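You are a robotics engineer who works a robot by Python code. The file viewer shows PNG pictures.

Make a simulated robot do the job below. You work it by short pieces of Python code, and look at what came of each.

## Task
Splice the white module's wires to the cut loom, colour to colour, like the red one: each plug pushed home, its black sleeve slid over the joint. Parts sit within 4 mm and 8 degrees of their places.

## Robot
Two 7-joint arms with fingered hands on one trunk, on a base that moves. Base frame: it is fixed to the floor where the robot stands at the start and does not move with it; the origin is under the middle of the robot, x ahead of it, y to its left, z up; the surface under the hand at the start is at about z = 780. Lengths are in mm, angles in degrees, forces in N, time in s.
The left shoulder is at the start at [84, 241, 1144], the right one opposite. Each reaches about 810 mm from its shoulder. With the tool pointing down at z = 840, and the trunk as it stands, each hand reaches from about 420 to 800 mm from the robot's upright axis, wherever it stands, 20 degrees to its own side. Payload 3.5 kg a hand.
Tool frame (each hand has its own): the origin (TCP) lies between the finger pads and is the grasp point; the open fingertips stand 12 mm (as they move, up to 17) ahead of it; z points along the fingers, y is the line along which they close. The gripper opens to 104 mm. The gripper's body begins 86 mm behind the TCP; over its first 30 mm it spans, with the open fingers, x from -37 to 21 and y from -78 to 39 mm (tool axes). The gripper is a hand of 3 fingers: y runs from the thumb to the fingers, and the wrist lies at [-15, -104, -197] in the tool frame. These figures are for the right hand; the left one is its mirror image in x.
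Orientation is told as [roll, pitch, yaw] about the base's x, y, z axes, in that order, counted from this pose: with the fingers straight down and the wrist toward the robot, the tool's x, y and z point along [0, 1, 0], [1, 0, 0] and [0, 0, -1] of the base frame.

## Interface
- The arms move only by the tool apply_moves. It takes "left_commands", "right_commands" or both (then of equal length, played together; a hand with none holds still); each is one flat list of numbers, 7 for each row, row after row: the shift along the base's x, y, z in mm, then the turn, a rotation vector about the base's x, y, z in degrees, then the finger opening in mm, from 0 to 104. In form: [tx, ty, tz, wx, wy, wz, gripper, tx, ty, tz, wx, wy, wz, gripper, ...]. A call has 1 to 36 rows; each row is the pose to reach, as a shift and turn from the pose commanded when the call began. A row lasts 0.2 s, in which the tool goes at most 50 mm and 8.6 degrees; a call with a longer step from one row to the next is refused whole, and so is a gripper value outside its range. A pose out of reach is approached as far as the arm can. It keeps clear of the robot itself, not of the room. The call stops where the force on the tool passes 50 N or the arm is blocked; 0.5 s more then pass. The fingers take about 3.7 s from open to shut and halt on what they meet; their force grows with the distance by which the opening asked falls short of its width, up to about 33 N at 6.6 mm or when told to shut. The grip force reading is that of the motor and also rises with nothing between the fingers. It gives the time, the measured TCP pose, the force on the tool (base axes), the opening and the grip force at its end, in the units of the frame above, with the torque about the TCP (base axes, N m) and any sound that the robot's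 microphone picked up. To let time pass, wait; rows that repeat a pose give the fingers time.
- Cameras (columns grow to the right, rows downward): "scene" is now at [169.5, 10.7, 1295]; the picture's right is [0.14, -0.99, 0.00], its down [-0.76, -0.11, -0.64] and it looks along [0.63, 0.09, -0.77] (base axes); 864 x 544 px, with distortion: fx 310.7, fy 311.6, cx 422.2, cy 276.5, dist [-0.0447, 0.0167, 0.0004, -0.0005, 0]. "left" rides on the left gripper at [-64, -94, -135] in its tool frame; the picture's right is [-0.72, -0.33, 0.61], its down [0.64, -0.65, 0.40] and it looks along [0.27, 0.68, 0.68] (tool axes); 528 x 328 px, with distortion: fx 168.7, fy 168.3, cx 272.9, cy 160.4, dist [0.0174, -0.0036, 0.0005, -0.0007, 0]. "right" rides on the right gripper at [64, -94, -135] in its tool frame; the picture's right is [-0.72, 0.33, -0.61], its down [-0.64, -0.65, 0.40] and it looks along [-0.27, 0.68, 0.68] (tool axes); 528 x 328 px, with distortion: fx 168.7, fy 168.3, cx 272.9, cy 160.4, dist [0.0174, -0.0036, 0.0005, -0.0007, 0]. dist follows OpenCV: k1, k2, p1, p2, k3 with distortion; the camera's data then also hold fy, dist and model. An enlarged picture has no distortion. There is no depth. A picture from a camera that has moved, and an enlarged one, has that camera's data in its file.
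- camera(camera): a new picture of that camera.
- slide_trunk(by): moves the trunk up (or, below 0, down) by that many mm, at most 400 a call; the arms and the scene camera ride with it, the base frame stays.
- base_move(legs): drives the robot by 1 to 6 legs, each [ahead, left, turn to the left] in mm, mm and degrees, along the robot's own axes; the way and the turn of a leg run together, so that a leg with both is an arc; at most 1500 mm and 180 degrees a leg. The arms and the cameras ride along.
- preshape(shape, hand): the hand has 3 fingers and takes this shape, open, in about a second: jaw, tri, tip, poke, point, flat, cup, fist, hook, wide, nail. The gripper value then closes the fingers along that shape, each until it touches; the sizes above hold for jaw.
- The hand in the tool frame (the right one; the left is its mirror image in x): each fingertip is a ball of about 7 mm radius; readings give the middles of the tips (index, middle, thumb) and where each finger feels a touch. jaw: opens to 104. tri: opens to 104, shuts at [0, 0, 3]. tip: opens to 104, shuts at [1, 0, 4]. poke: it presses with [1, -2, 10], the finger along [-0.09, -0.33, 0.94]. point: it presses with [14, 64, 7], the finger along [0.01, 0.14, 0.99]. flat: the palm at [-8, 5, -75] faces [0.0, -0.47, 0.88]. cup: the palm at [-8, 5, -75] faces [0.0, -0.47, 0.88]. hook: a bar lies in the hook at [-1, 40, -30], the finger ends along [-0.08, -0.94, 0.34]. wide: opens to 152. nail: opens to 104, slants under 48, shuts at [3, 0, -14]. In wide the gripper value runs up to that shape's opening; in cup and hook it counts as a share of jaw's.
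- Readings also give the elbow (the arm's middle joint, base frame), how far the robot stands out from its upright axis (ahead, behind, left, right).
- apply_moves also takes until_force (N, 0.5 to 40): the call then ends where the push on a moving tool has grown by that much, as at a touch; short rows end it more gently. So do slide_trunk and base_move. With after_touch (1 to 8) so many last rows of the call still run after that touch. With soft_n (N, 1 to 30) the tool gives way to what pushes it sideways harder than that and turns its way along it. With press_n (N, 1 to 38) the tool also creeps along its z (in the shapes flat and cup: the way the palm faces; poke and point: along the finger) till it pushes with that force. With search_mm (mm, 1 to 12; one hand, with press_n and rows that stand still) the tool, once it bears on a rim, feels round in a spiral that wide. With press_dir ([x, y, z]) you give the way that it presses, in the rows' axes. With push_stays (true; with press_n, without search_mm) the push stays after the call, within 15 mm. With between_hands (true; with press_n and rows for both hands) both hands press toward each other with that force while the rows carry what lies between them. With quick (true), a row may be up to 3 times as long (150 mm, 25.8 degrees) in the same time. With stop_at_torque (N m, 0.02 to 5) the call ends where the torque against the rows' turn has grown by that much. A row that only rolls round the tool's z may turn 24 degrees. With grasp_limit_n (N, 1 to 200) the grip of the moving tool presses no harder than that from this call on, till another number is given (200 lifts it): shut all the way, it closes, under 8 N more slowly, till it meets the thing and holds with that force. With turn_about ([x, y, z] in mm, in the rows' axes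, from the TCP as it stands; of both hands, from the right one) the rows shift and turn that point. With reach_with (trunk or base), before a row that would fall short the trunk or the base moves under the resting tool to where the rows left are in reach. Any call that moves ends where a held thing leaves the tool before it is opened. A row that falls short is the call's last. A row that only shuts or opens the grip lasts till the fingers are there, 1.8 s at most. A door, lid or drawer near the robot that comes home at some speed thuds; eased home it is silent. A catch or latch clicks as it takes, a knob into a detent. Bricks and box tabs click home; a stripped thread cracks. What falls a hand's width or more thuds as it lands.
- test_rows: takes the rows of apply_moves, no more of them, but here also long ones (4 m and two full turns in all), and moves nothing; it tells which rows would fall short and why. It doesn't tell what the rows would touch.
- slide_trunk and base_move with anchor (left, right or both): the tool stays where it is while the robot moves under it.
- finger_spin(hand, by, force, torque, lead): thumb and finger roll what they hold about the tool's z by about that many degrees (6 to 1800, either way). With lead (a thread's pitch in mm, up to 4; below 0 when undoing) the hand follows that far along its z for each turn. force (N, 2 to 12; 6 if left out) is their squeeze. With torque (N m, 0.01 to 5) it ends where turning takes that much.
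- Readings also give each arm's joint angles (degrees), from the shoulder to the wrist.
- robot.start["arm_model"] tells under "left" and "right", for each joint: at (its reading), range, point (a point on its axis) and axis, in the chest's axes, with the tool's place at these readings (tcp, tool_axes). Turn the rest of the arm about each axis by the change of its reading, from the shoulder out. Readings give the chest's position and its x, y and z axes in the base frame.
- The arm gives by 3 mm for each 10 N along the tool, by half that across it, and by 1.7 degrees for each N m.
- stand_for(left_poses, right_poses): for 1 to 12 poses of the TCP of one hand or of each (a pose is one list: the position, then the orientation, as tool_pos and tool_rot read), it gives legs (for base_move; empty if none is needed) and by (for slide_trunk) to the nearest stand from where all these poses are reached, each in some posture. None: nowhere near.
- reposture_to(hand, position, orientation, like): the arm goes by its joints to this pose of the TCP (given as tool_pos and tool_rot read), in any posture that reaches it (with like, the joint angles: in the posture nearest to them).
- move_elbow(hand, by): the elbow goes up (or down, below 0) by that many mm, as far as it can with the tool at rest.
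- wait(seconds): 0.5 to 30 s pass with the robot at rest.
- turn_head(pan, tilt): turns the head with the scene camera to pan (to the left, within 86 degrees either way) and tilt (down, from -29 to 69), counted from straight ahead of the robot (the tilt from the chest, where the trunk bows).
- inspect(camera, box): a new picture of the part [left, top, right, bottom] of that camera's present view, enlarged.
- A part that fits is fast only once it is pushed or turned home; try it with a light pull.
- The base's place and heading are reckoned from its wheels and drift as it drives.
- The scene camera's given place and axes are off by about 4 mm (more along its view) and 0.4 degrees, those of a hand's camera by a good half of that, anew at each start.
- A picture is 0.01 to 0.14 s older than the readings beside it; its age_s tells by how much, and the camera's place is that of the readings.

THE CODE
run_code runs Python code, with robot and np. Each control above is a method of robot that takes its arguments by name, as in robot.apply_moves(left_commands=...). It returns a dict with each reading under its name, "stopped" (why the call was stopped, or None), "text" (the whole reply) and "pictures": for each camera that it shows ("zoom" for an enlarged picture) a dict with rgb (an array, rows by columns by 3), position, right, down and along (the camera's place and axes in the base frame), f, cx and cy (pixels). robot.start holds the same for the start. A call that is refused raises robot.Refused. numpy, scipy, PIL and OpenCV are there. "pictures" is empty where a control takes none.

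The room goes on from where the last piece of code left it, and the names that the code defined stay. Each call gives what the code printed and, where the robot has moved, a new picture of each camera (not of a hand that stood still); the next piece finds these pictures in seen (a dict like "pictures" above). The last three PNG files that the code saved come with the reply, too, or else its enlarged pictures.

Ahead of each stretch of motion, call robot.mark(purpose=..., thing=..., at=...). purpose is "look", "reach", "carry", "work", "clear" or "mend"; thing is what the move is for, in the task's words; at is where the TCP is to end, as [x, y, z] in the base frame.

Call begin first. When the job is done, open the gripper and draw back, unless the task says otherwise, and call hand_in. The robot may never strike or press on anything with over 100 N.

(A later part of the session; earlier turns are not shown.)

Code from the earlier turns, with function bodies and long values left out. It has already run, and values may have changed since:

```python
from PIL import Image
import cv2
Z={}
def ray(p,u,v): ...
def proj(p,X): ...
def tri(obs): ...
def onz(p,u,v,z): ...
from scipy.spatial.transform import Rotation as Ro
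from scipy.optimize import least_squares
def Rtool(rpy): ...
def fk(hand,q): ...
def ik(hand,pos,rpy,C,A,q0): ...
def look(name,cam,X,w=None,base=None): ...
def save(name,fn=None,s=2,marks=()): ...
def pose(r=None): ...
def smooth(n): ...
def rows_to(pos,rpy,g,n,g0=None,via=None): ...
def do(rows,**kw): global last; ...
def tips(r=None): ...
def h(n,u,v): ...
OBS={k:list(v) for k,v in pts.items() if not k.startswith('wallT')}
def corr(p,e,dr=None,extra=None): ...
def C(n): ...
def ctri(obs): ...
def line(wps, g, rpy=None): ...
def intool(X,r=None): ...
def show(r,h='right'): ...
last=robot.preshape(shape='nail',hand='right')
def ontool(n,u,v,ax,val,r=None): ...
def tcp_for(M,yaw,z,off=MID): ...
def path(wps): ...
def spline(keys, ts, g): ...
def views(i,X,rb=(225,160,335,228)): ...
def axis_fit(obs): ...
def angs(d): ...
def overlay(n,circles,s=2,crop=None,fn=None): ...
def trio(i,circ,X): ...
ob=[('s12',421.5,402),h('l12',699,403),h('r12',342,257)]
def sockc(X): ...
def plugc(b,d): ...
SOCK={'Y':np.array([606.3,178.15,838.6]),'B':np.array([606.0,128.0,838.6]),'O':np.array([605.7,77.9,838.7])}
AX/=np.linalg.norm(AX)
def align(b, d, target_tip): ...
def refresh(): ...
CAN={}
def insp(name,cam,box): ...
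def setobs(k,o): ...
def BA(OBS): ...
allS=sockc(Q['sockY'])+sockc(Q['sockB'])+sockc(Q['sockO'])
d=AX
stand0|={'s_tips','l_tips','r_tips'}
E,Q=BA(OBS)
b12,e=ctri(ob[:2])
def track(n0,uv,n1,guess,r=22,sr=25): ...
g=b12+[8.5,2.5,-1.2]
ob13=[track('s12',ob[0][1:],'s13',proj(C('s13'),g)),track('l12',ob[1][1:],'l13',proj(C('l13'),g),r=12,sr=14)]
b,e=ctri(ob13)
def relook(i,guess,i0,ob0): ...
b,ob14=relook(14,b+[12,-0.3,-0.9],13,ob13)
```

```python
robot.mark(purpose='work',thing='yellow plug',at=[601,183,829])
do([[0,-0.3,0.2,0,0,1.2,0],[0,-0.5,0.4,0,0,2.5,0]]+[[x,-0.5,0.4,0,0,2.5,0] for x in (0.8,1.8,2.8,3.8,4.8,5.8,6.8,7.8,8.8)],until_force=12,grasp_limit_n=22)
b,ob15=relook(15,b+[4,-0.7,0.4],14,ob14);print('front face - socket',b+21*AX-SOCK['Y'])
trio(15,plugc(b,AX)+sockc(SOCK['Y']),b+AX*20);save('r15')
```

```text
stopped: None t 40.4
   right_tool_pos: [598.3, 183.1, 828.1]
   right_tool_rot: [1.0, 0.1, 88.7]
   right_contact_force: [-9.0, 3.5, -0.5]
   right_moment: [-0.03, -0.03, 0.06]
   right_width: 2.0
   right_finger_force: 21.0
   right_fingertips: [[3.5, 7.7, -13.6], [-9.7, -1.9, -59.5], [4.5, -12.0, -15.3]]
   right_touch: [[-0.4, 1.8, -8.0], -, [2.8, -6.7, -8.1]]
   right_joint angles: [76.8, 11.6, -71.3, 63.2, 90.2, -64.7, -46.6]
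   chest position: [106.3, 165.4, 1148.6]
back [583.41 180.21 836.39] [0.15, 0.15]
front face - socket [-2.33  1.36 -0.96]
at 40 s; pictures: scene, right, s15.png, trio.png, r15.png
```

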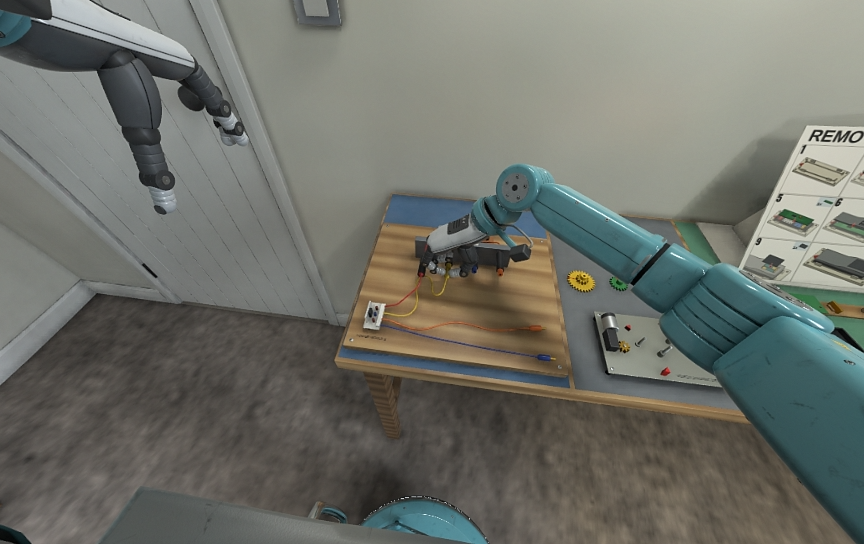

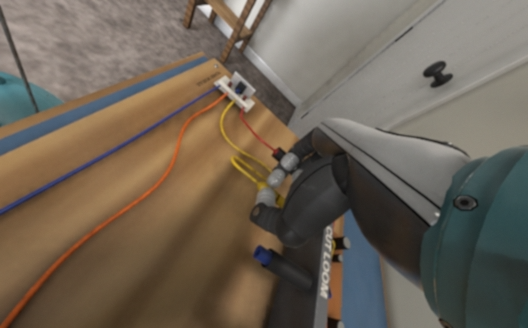

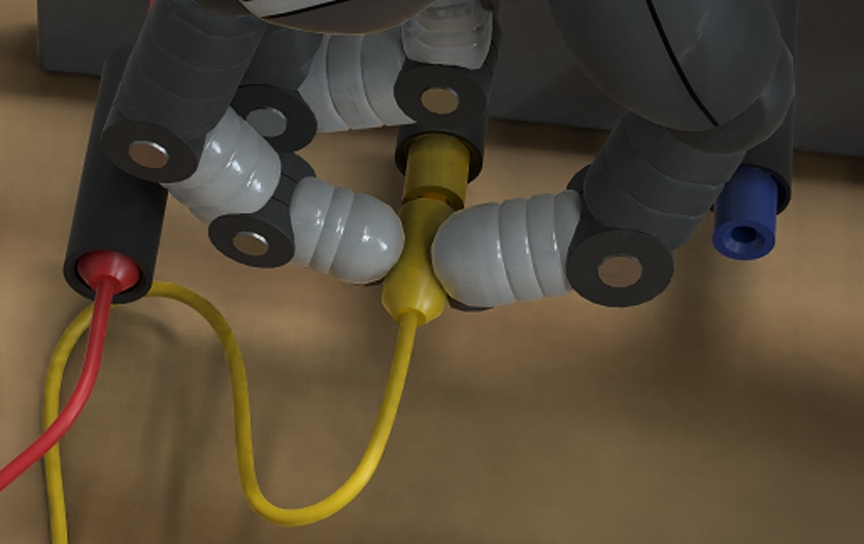

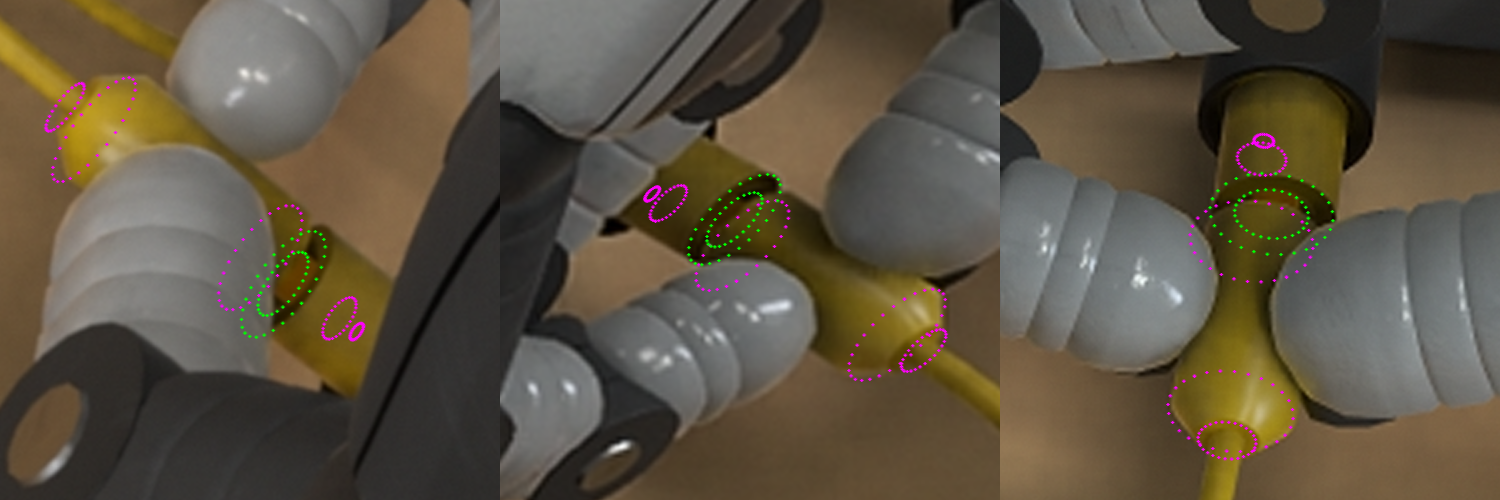

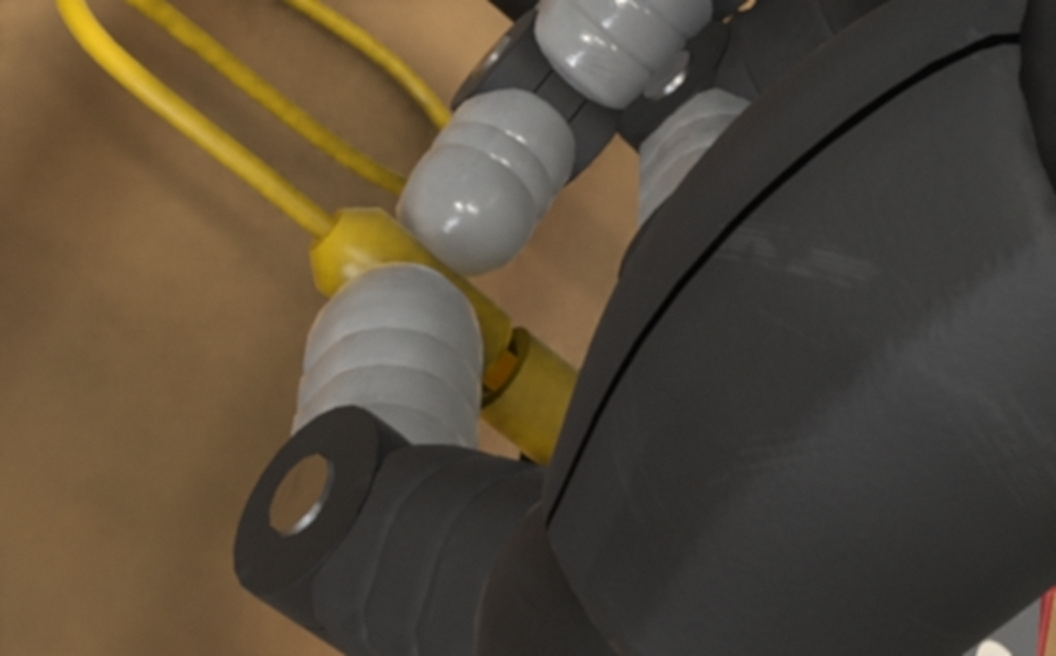

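```python
do([[x,0,0.4,0,0,w,0] for x,w in ((0.3,1),(0.9,2),(1.6,3),(2.4,3),(3.2,3),(4,3),(4.8,3),(5.6,3))],until_force=8)
b,ob16=relook(16,b+[2,-0.5,0.4],15,ob15);print('front face - socket',b+21*AX-SOCK['Y'])
trio(16,plugc(b,AX)+sockc(SOCK['Y']),b+AX*20);save('r16')
```

```text
stopped: stopped in row 8 (right hand): the force on the tool changed by as much as was asked; the commanded pose now lies on the row's line, as far along as the tool got t 42.5
   right_tool_pos: [598.5, 183.5, 828.9]
   right_tool_rot: [1.4, 0.3, 91.8]
   right_contact_force: [-4.9, 0.8, 0.2]
   right_moment: [0.01, -0.03, 0.01]
   right_width: 2.0
   right_finger_force: 22.0
   right_fingertips: [[3.5, 7.7, -13.6], [-9.7, -1.9, -59.5], [4.8, -12.0, -13.5]]
   right_touch: [[0.1, 2.1, -7.7], -, [2.4, -7.5, -7.6]]
   right_joint angles: [77.2, 9.9, -70.6, 59.7, 91.7, -67.1, -51.4]
   chest position: [106.6, 165.3, 1148.6]
   heard: snap
back [584.8  179.26 836.76] [0.15, 0.15]
front face - socket [-0.94  0.42 -0.58]
at 43 s; pictures: scene, right, s16.png, trio.png, r16.png
```

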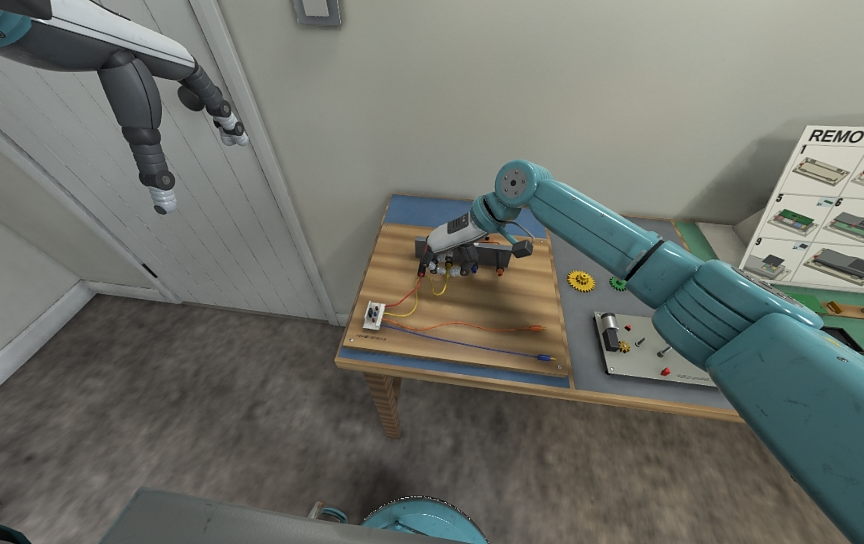

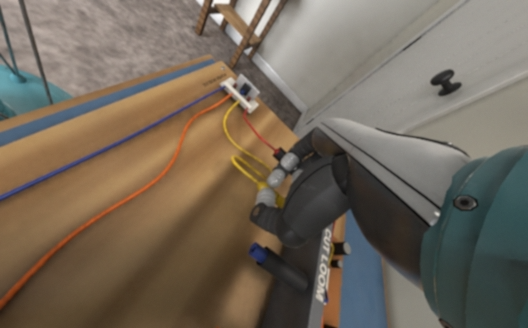

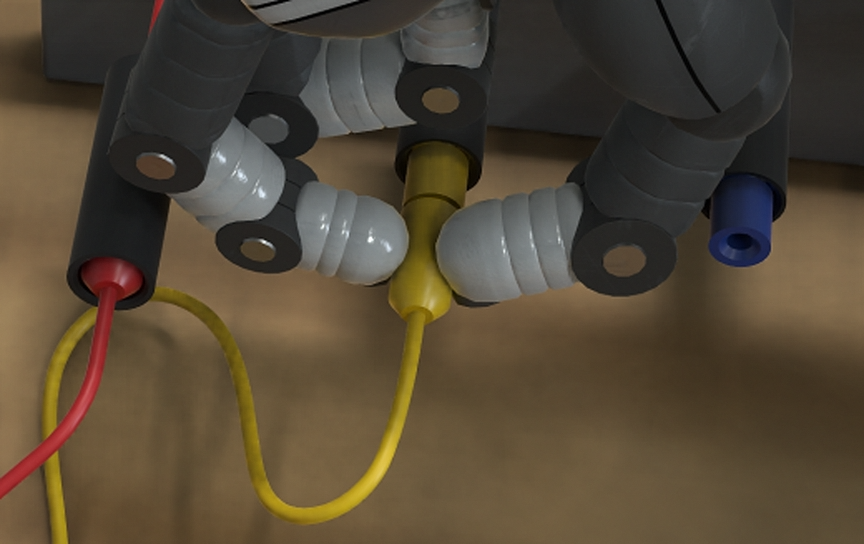

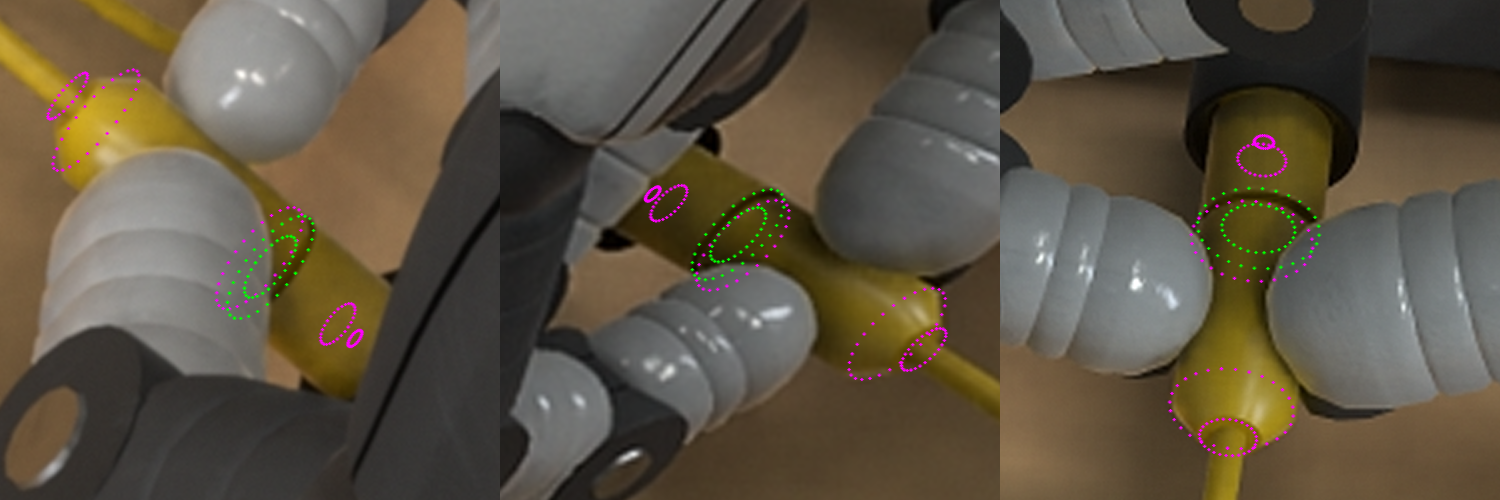

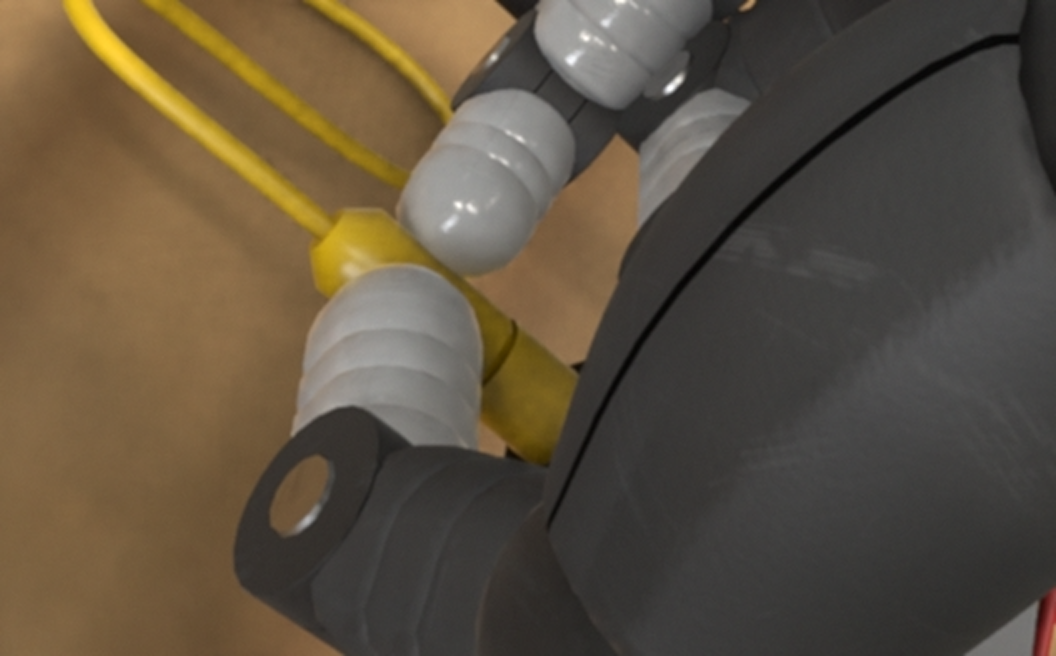

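```python
robot.mark(purpose='work',thing='yellow plug',at=[596,183,829])
do([[x,0,0,0,0,0,0] for x in (-1,-2,-2.8,-2.8)])
b,ob17=relook(17,b,16,ob16);print('front face - socket',b+21*AX-SOCK['Y'])
SOCK={k:Q['sock'+k]*[1,1,0]+[0,0,837.5] for k in 'YBO'};SOCK['R']=SOCK['Y']+[0.3,50.15,0]
def slc(S,a,L=45): return [(S+AX*s,AX,6.6,(0,255,255)) for s in (a,a+L)]
circ=slc(SOCK['R'],-23)+slc(SOCK['Y'],10)+slc(SOCK['B'],10)+slc(SOCK['O'],10)+plugc(SOCK['R']-21.3*AX,AX)[:2]
overlay('s2_loom',circ,s=2,fn='a.png');overlay('l12',circ,s=3,fn='b.png');save('r17')
```

```text
stopped: None t 43.4
   right_tool_pos: [597.0, 181.6, 828.5]
   right_tool_rot: [1.0, -0.2, 91.8]
   right_contact_force: [0.1, 0.8, -1.5]
   right_moment: [-0.02, 0.05, -0.03]
   right_width: 1.6
   right_finger_force: 21.9
   right_fingertips: [[3.5, 7.7, -13.6], [-9.7, -1.9, -59.5], [4.0, -12.0, -13.8]]
   right_touch: [[-0.4, 2.4, -7.6], -, [2.3, -7.1, -9.1]]
   right_joint angles: [76.8, 10.7, -70.4, 61.2, 91.6, -66.6, -51.1]
   chest position: [107.6, 164.1, 1148.5]
back [584.38 177.98 837.61] [0.14, 0.14]
front face - socket [-1.36 -0.86  0.27]
at 43 s; pictures: scene, a.png, b.png, r17.png
```

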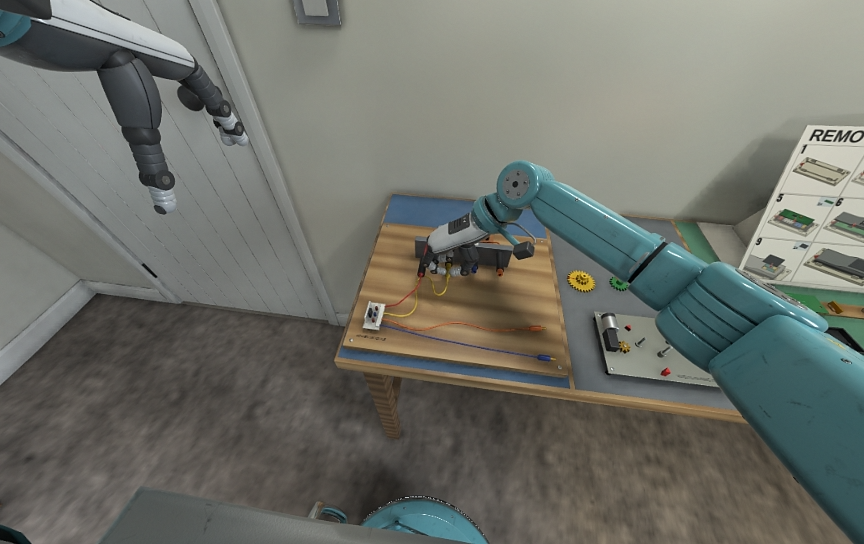

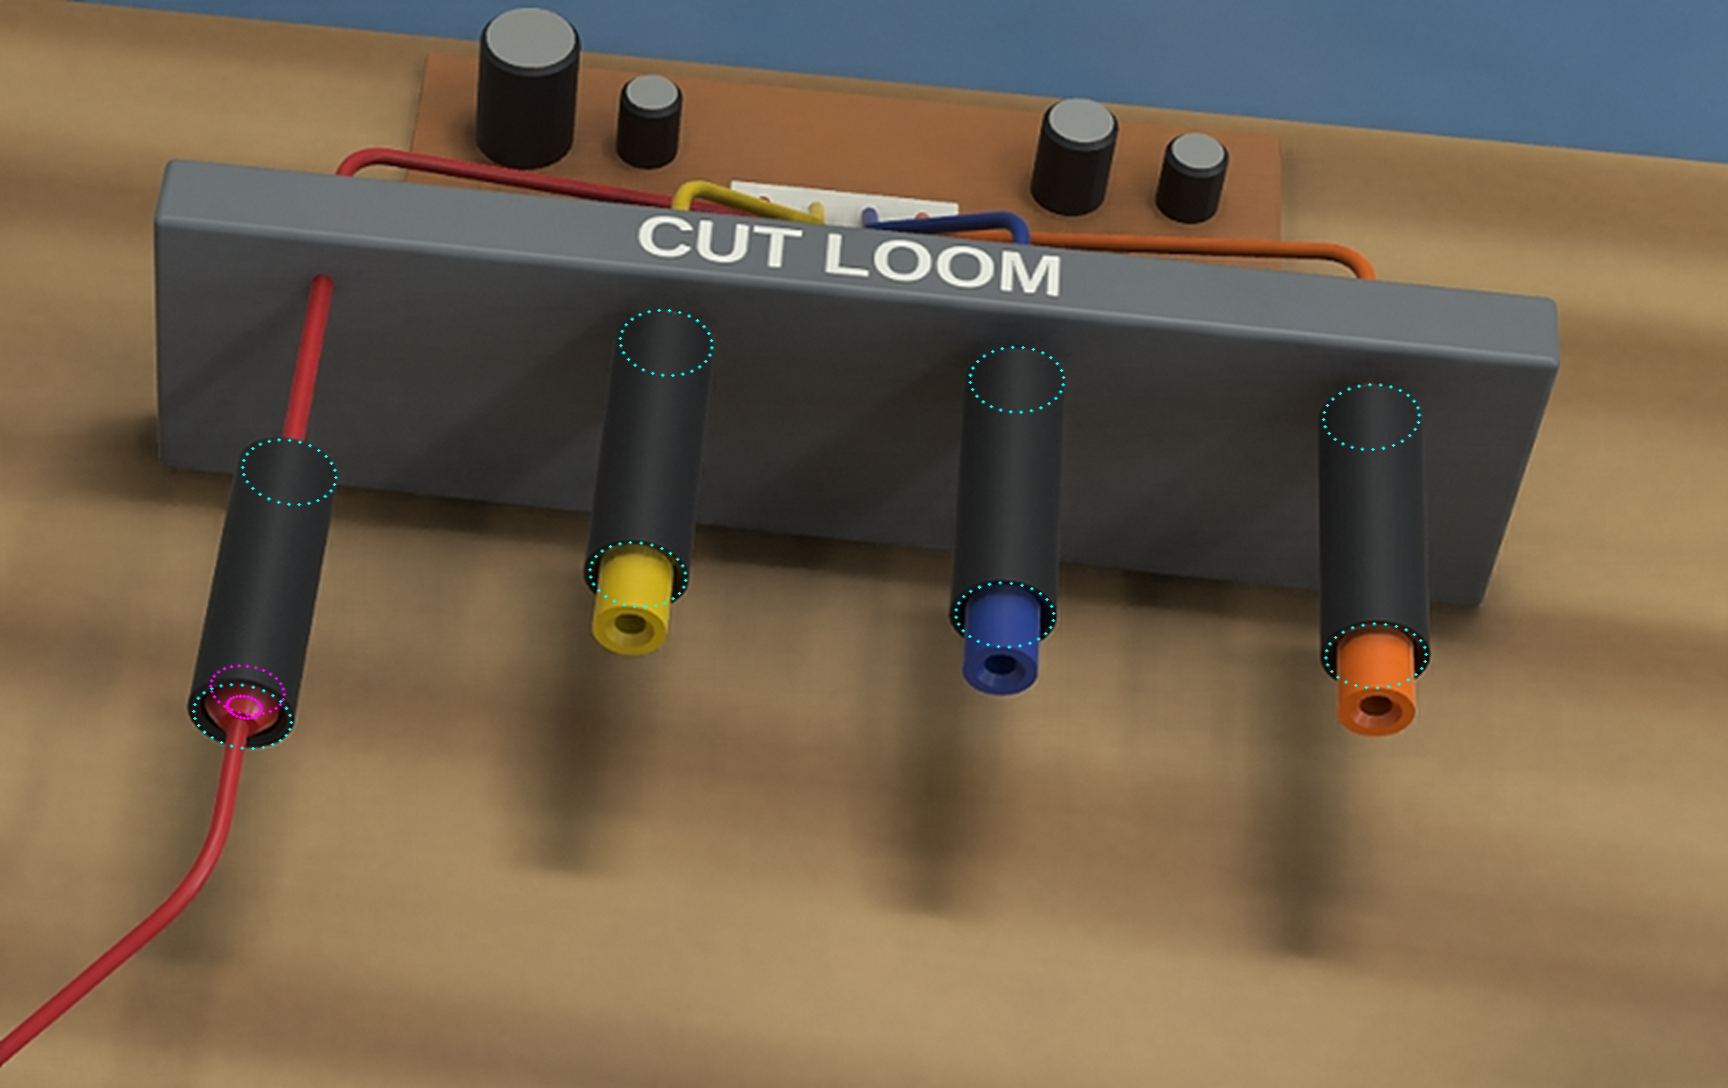

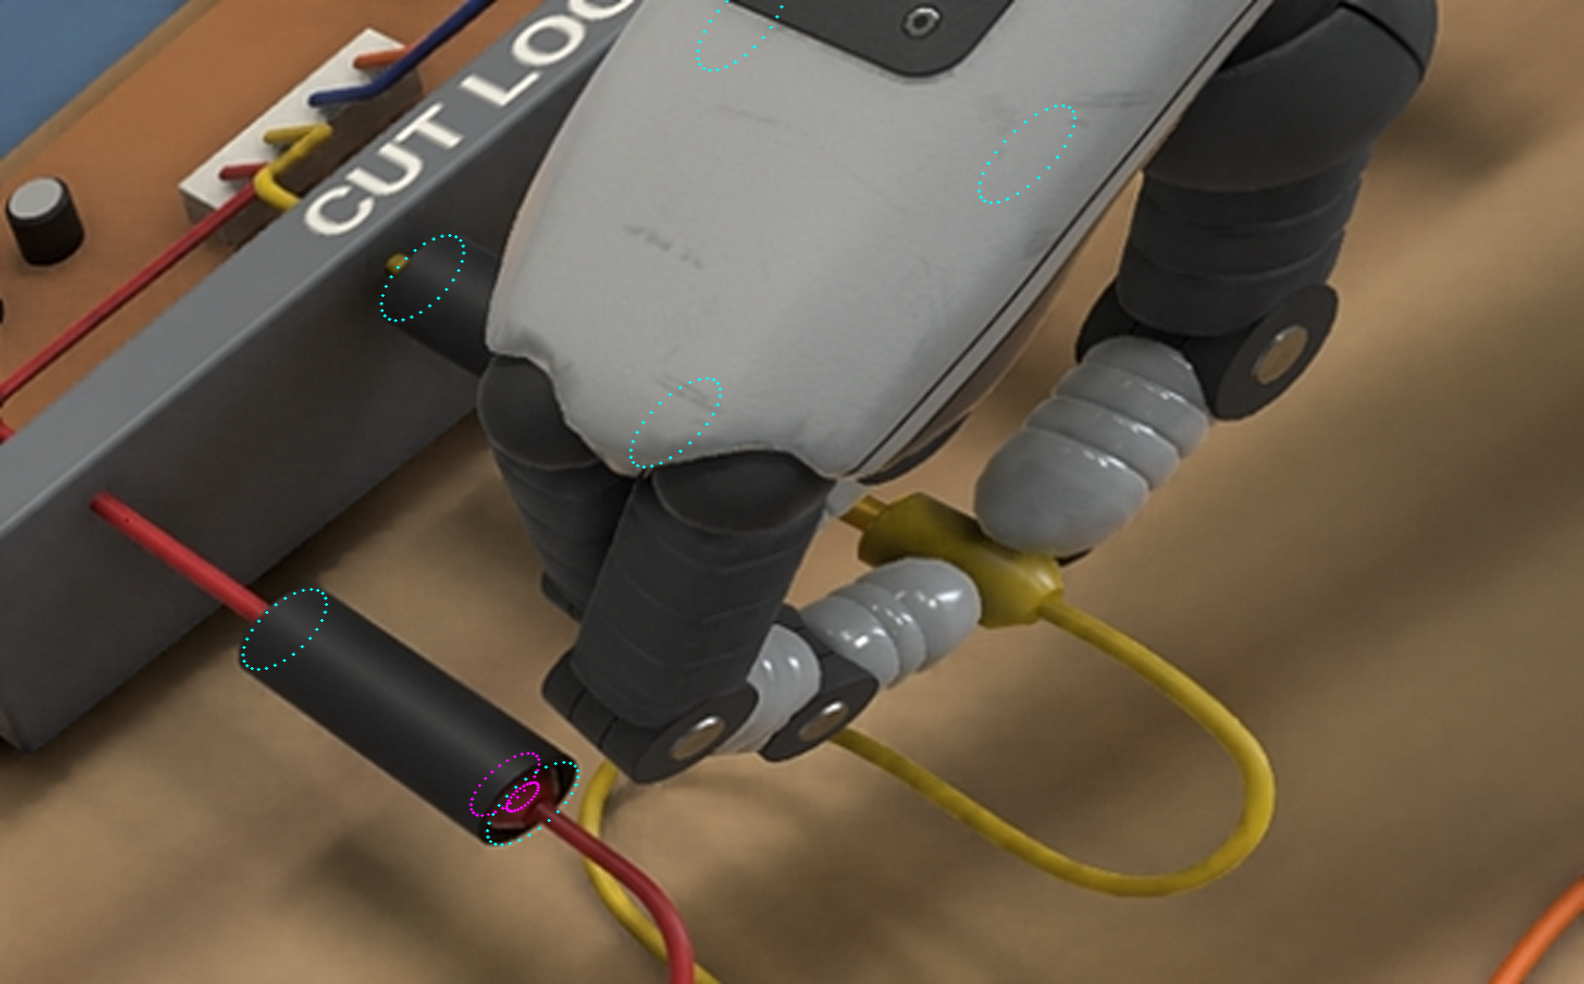

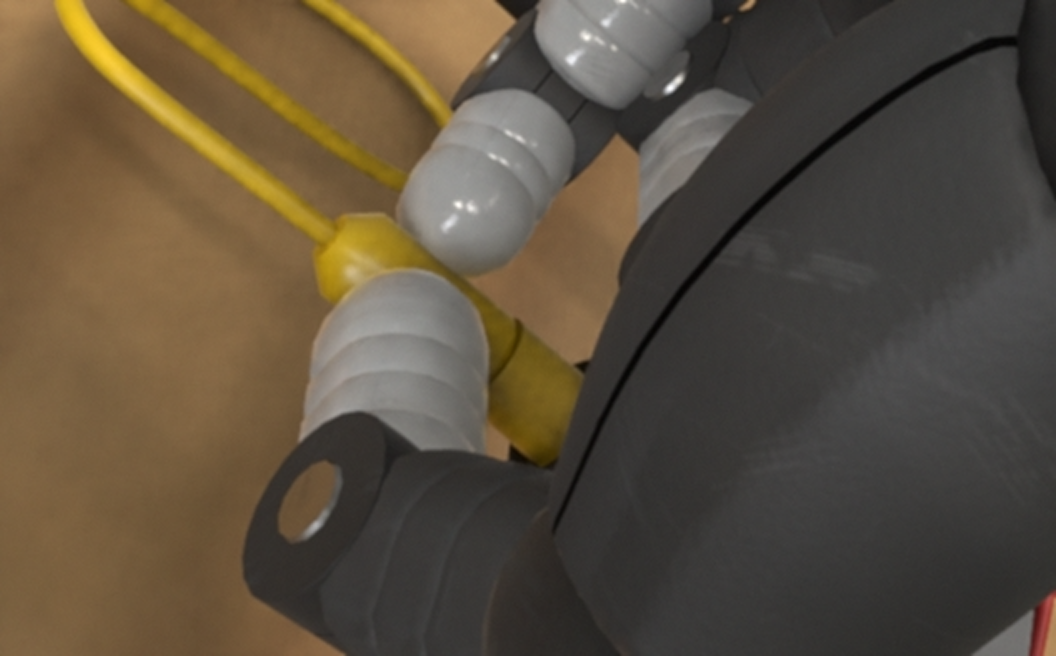

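```python
rowsS=[[1,0,0,0,0,0,15],[1,0,0.5,0,0,-0.5,15],[1.5,-0.3,1,0,0,-1,15]]+[[x,-0.3,1,0,-1,-2,15] for x in (6,13,21,27,30)]
print(robot.test_rows(right_commands=[float(x) for x in np.ravel(rowsS)])['text'])
do([[x,0,0,0,0,0,0] for x in (-1,-2,-2)])
b,ob18=relook(18,b,17,ob17);gap=(SOCK['Y']-b)@AX-21;print('gap',gap)
if gap<2.2 and last['right_contact_force'][0]>1:
    robot.mark(purpose='reach',thing='black sleeve of the yellow wire',at=[626,181,830])
    do(rowsS)
    views(19,SOCK['Y']+[8,0,0])
```

```text
every row is in reach
right fingertips at the last pose, as now bent (base frame): [[623.0, 189.0, 844.0], [636.0, 180.0, 890.0], [623.0, 170.0, 845.0]]
stopped: None t 44.2
   right_tool_pos: [596.6, 181.9, 829.5]
   right_tool_rot: [1.1, -0.2, 91.7]
   right_contact_force: [1.9, -1.7, -2.3]
   right_moment: [0.01, 0.09, -0.03]
   right_width: 1.2
   right_finger_force: 22.4
   right_fingertips: [[3.0, 7.6, -13.4], [-9.7, -1.9, -59.5], [3.1, -12.3, -13.8]]
   right_touch: [[-0.4, 2.1, -7.7], -, [1.5, -6.5, -9.0]]
   right_joint angles: [76.7, 11.2, -70.4, 62.1, 91.4, -66.5, -50.5]
   chest position: [107.8, 163.9, 1148.5]
back [584.26 177.16 838.15] [0.05, 0.05]
gap 1.356245697571179
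stopped: None t 47.4
   right_tool_pos: [623.5, 182.1, 831.1]
   right_tool_rot: [0.1, 0.1, 89.6]
   right_contact_force: [-0.1, 0.2, 0.0]
   right_moment: [0.01, -0.02, -0.01]
   right_width: 16.0
   right_finger_force: 0.0
   right_fingertips: [[3.3, 14.4, -13.2], [-8.7, -3.8, -47.9], [3.6, -15.7, -14.3]]
   right_joint angles: [78.4, 7.0, -69.1, 52.3, 91.4, -66.5, -54.6]
   chest position: [107.4, 164.0, 1148.5]
at 47 s; pictures: scene, right, r19.png, l19.png, s19.png
```

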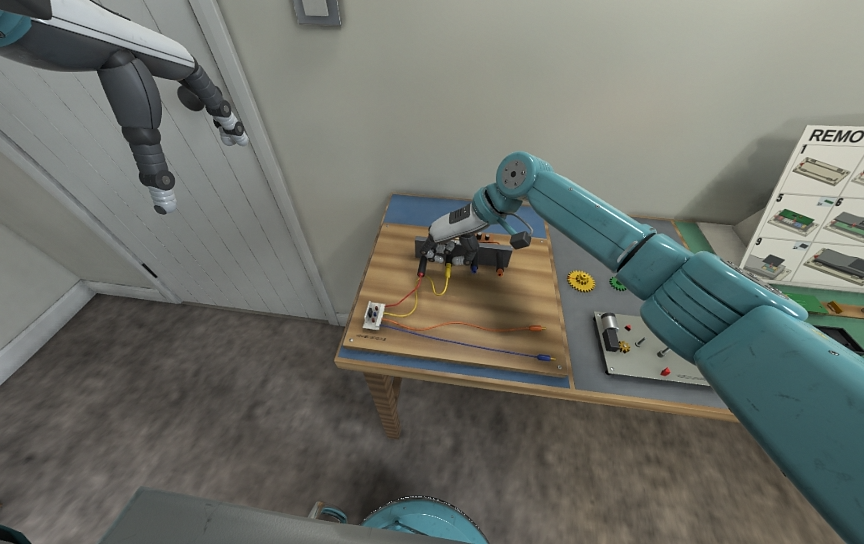

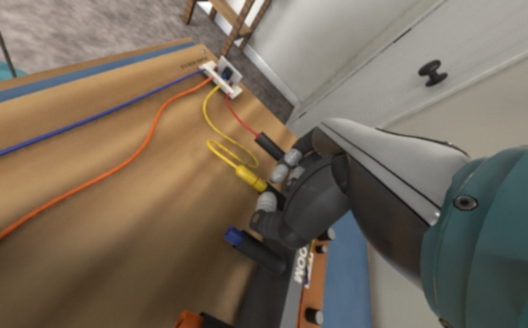

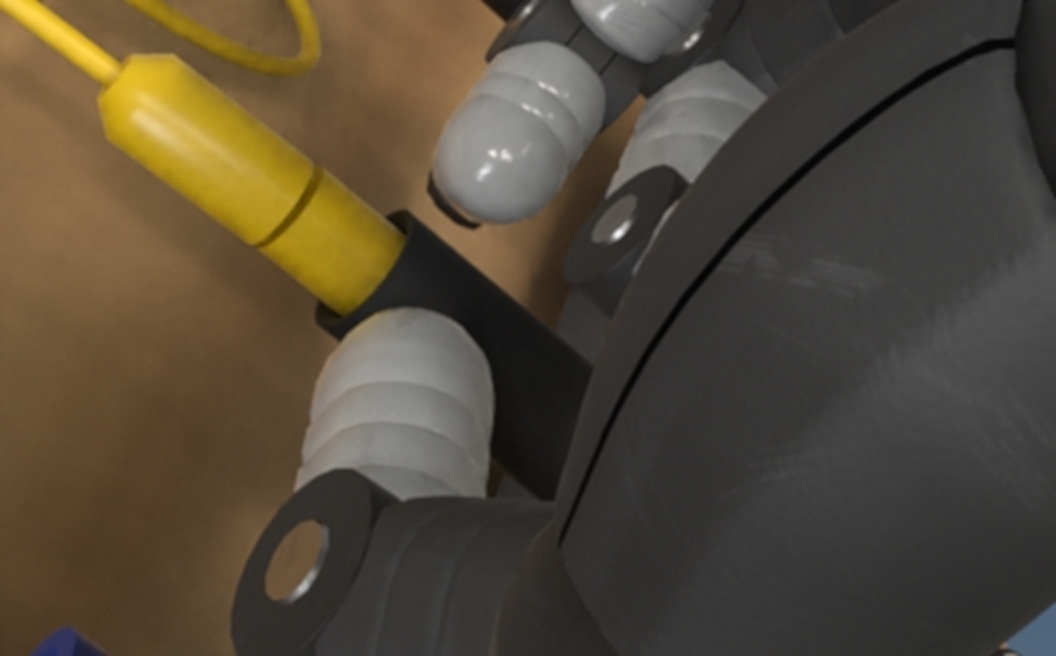

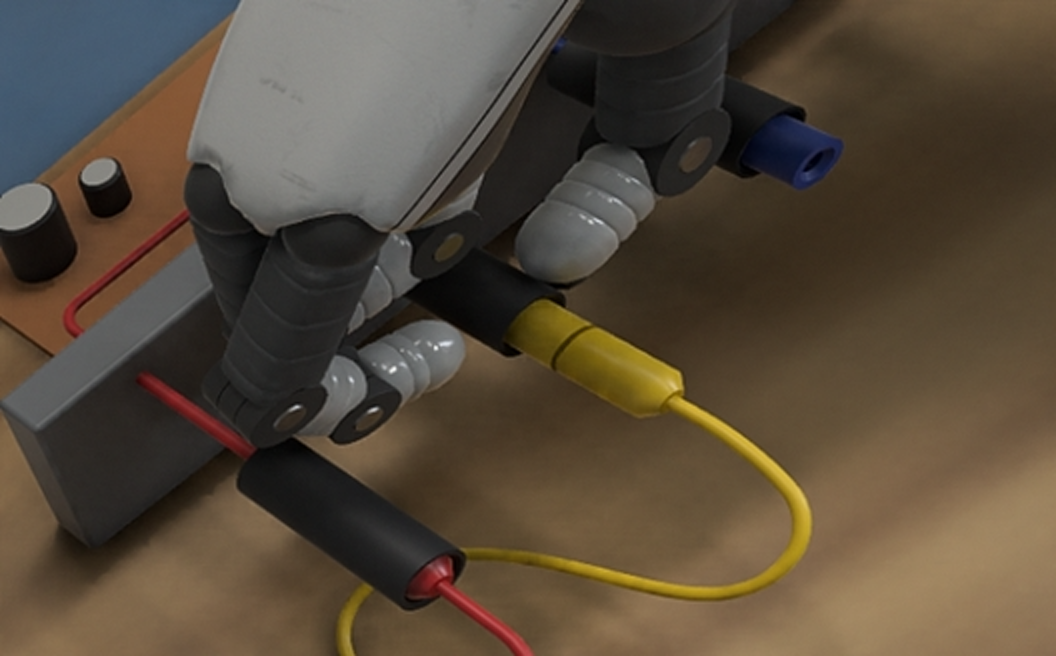

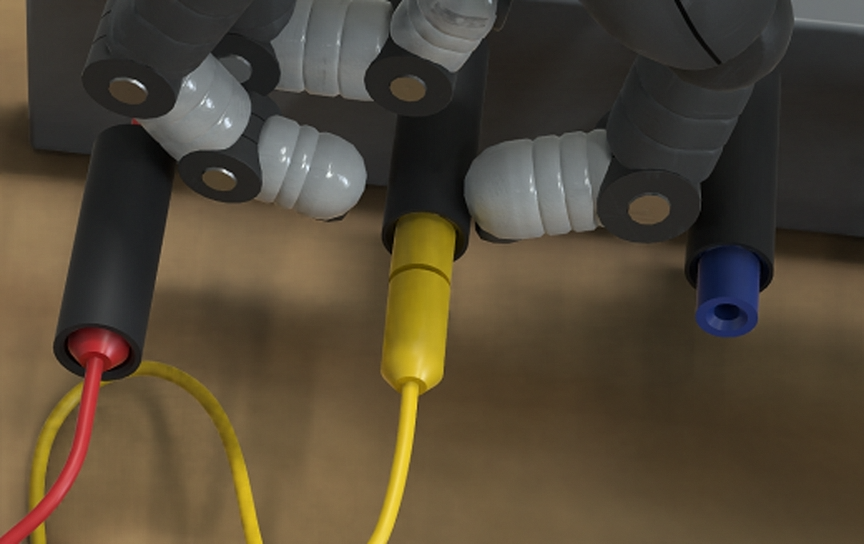

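```python
b,ob19=relook(19,b,18,ob18);print((SOCK['Y']-b)@AX)
look('r19b','right',SOCK['Y'],w=44);save('r19b')
ims=[overlay(f'r{i}',[],s=6,crop=SOCK['Y']) for i in (15,16,17,18,19)]
Image.fromarray(np.hstack([i[:,80:420] for i in ims])).save('a.png')
ims=[overlay('s2_plugs',[],s=8,crop=Q['tipO']+[0,10,0]),overlay('r3_plugs',[],s=8,crop=Q['tipO']+[0,10,0]),overlay('s_plugs',[],s=8,crop=Q['tipO']+[0,10,0])]
Image.fromarray(np.hstack(ims)).save('b.png')
```

```text
back [584.28 178.64 837.79] [0.12, 0.12]
22.35037716344755
at 47 s; pictures: r19b.png, a.png, b.png
```

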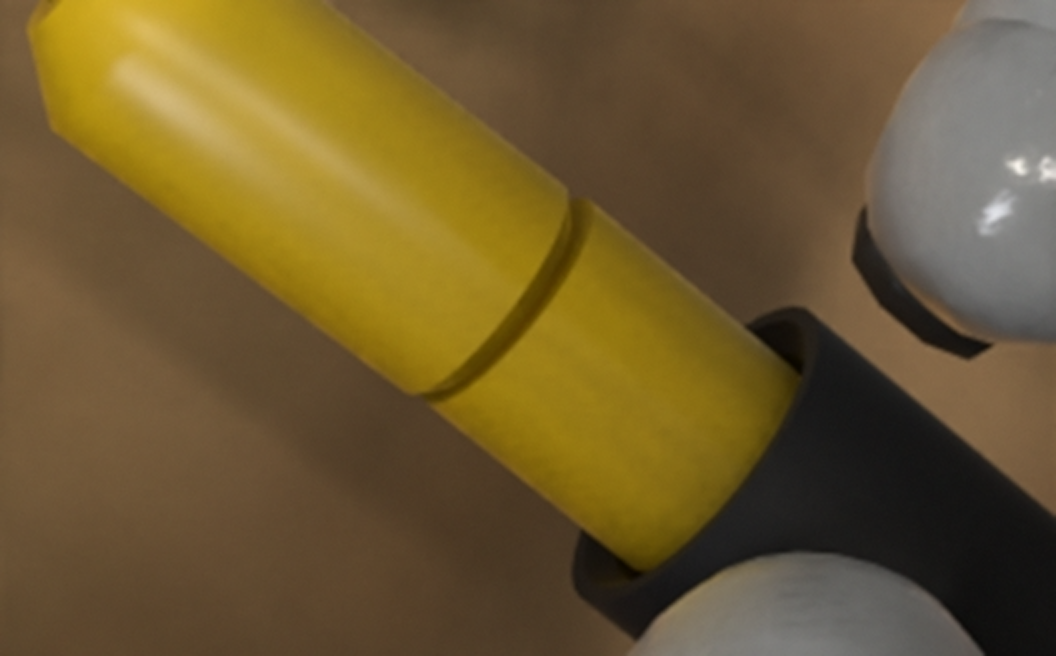

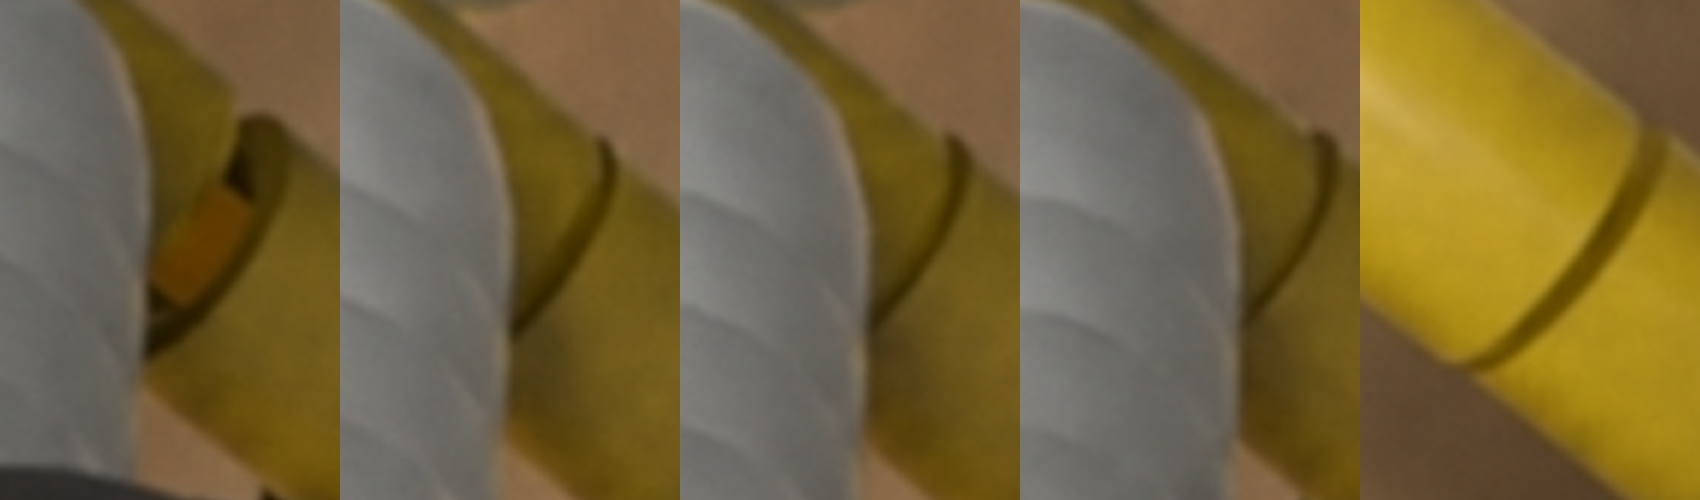

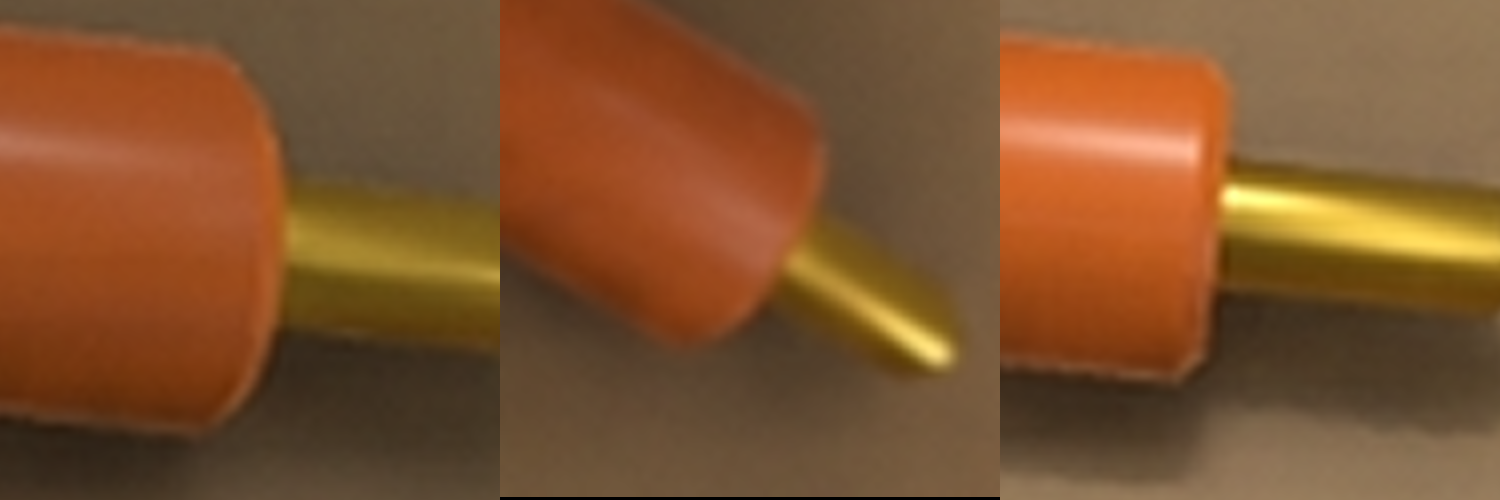

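```python
def plugc(b,d): return [(b+d*s,d,r,(255,0,255)) for s,r in [(0,2.3),(3,5),(21.2,5),(30,2),(32,0.8)]]
robot.mark(purpose='work',thing='black sleeve of the yellow wire',at=[593,181,830])
do([[2.5,-1,-0.5,0,0,0,15],[2.5,-1,-0.5,0,0,0,0],[2.5,-1,-0.5,0,0,0,0]],grasp_limit_n=9)
if last['right_width']>3:
    do([[-x,0.006*x,0,0,0,0,0] for x in (2,6,11,16,21,26,30,32.5)],until_force=10)
def slc(S,a,L=45): return [(S+AX*s,AX,6.9,(0,255,255)) for s in (a,a+L)]
views(20,SOCK['Y']);circ=slc(SOCK['R'],-22.5)+slc(SOCK['Y'],-22.5)
overlay('s20',circ,s=1.5,fn='a.png');overlay('l20',circ,s=2,fn='b.png');save('r20')
```

```text
stopped: None t 49.1
   right_tool_pos: [627.8, 181.1, 829.9]
   right_tool_rot: [0.0, 0.2, 89.5]
   right_contact_force: [1.1, 0.1, -0.3]
   right_mean force: [0.75, 0.33, 0.36]
   right_moment: [-0.01, -0.02, -0.03]
   right_width: 9.0
   right_finger_force: 9.0
   right_fingertips: [[3.7, 10.8, -12.9], [-9.3, -4.5, -55.8], [2.6, -13.2, -15.3]]
   right_touch: [[-0.2, 5.6, -7.8], -, [0.5, -8.1, -7.6]]
   right_joint angles: [78.6, 6.6, -68.9, 50.9, 91.6, -66.7, -55.5]
   chest position: [107.4, 164.0, 1148.5]
stopped: None t 51.0
   right_tool_pos: [595.6, 180.6, 830.7]
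   right_tool_rot: [-0.3, 0.0, 89.4]
   right_contact_force: [4.8, 2.5, -0.3]
   right_moment: [-0.02, 0.04, -0.03]
   right_width: 8.9
   right_finger_force: 9.3
   right_fingertips: [[3.7, 10.8, -12.9], [-8.9, -2.6, -57.9], [2.6, -13.2, -15.3]]
   right_touch: [[0.2, 6.0, -7.8], -, [-1.0, -7.5, -7.7]]
   right_joint angles: [75.9, 12.6, -70.1, 66.0, 88.2, -65.0, -46.2]
   chest position: [108.0, 164.2, 1148.4]
at 51 s; pictures: scene, right, a.png, b.png, r20.png
```

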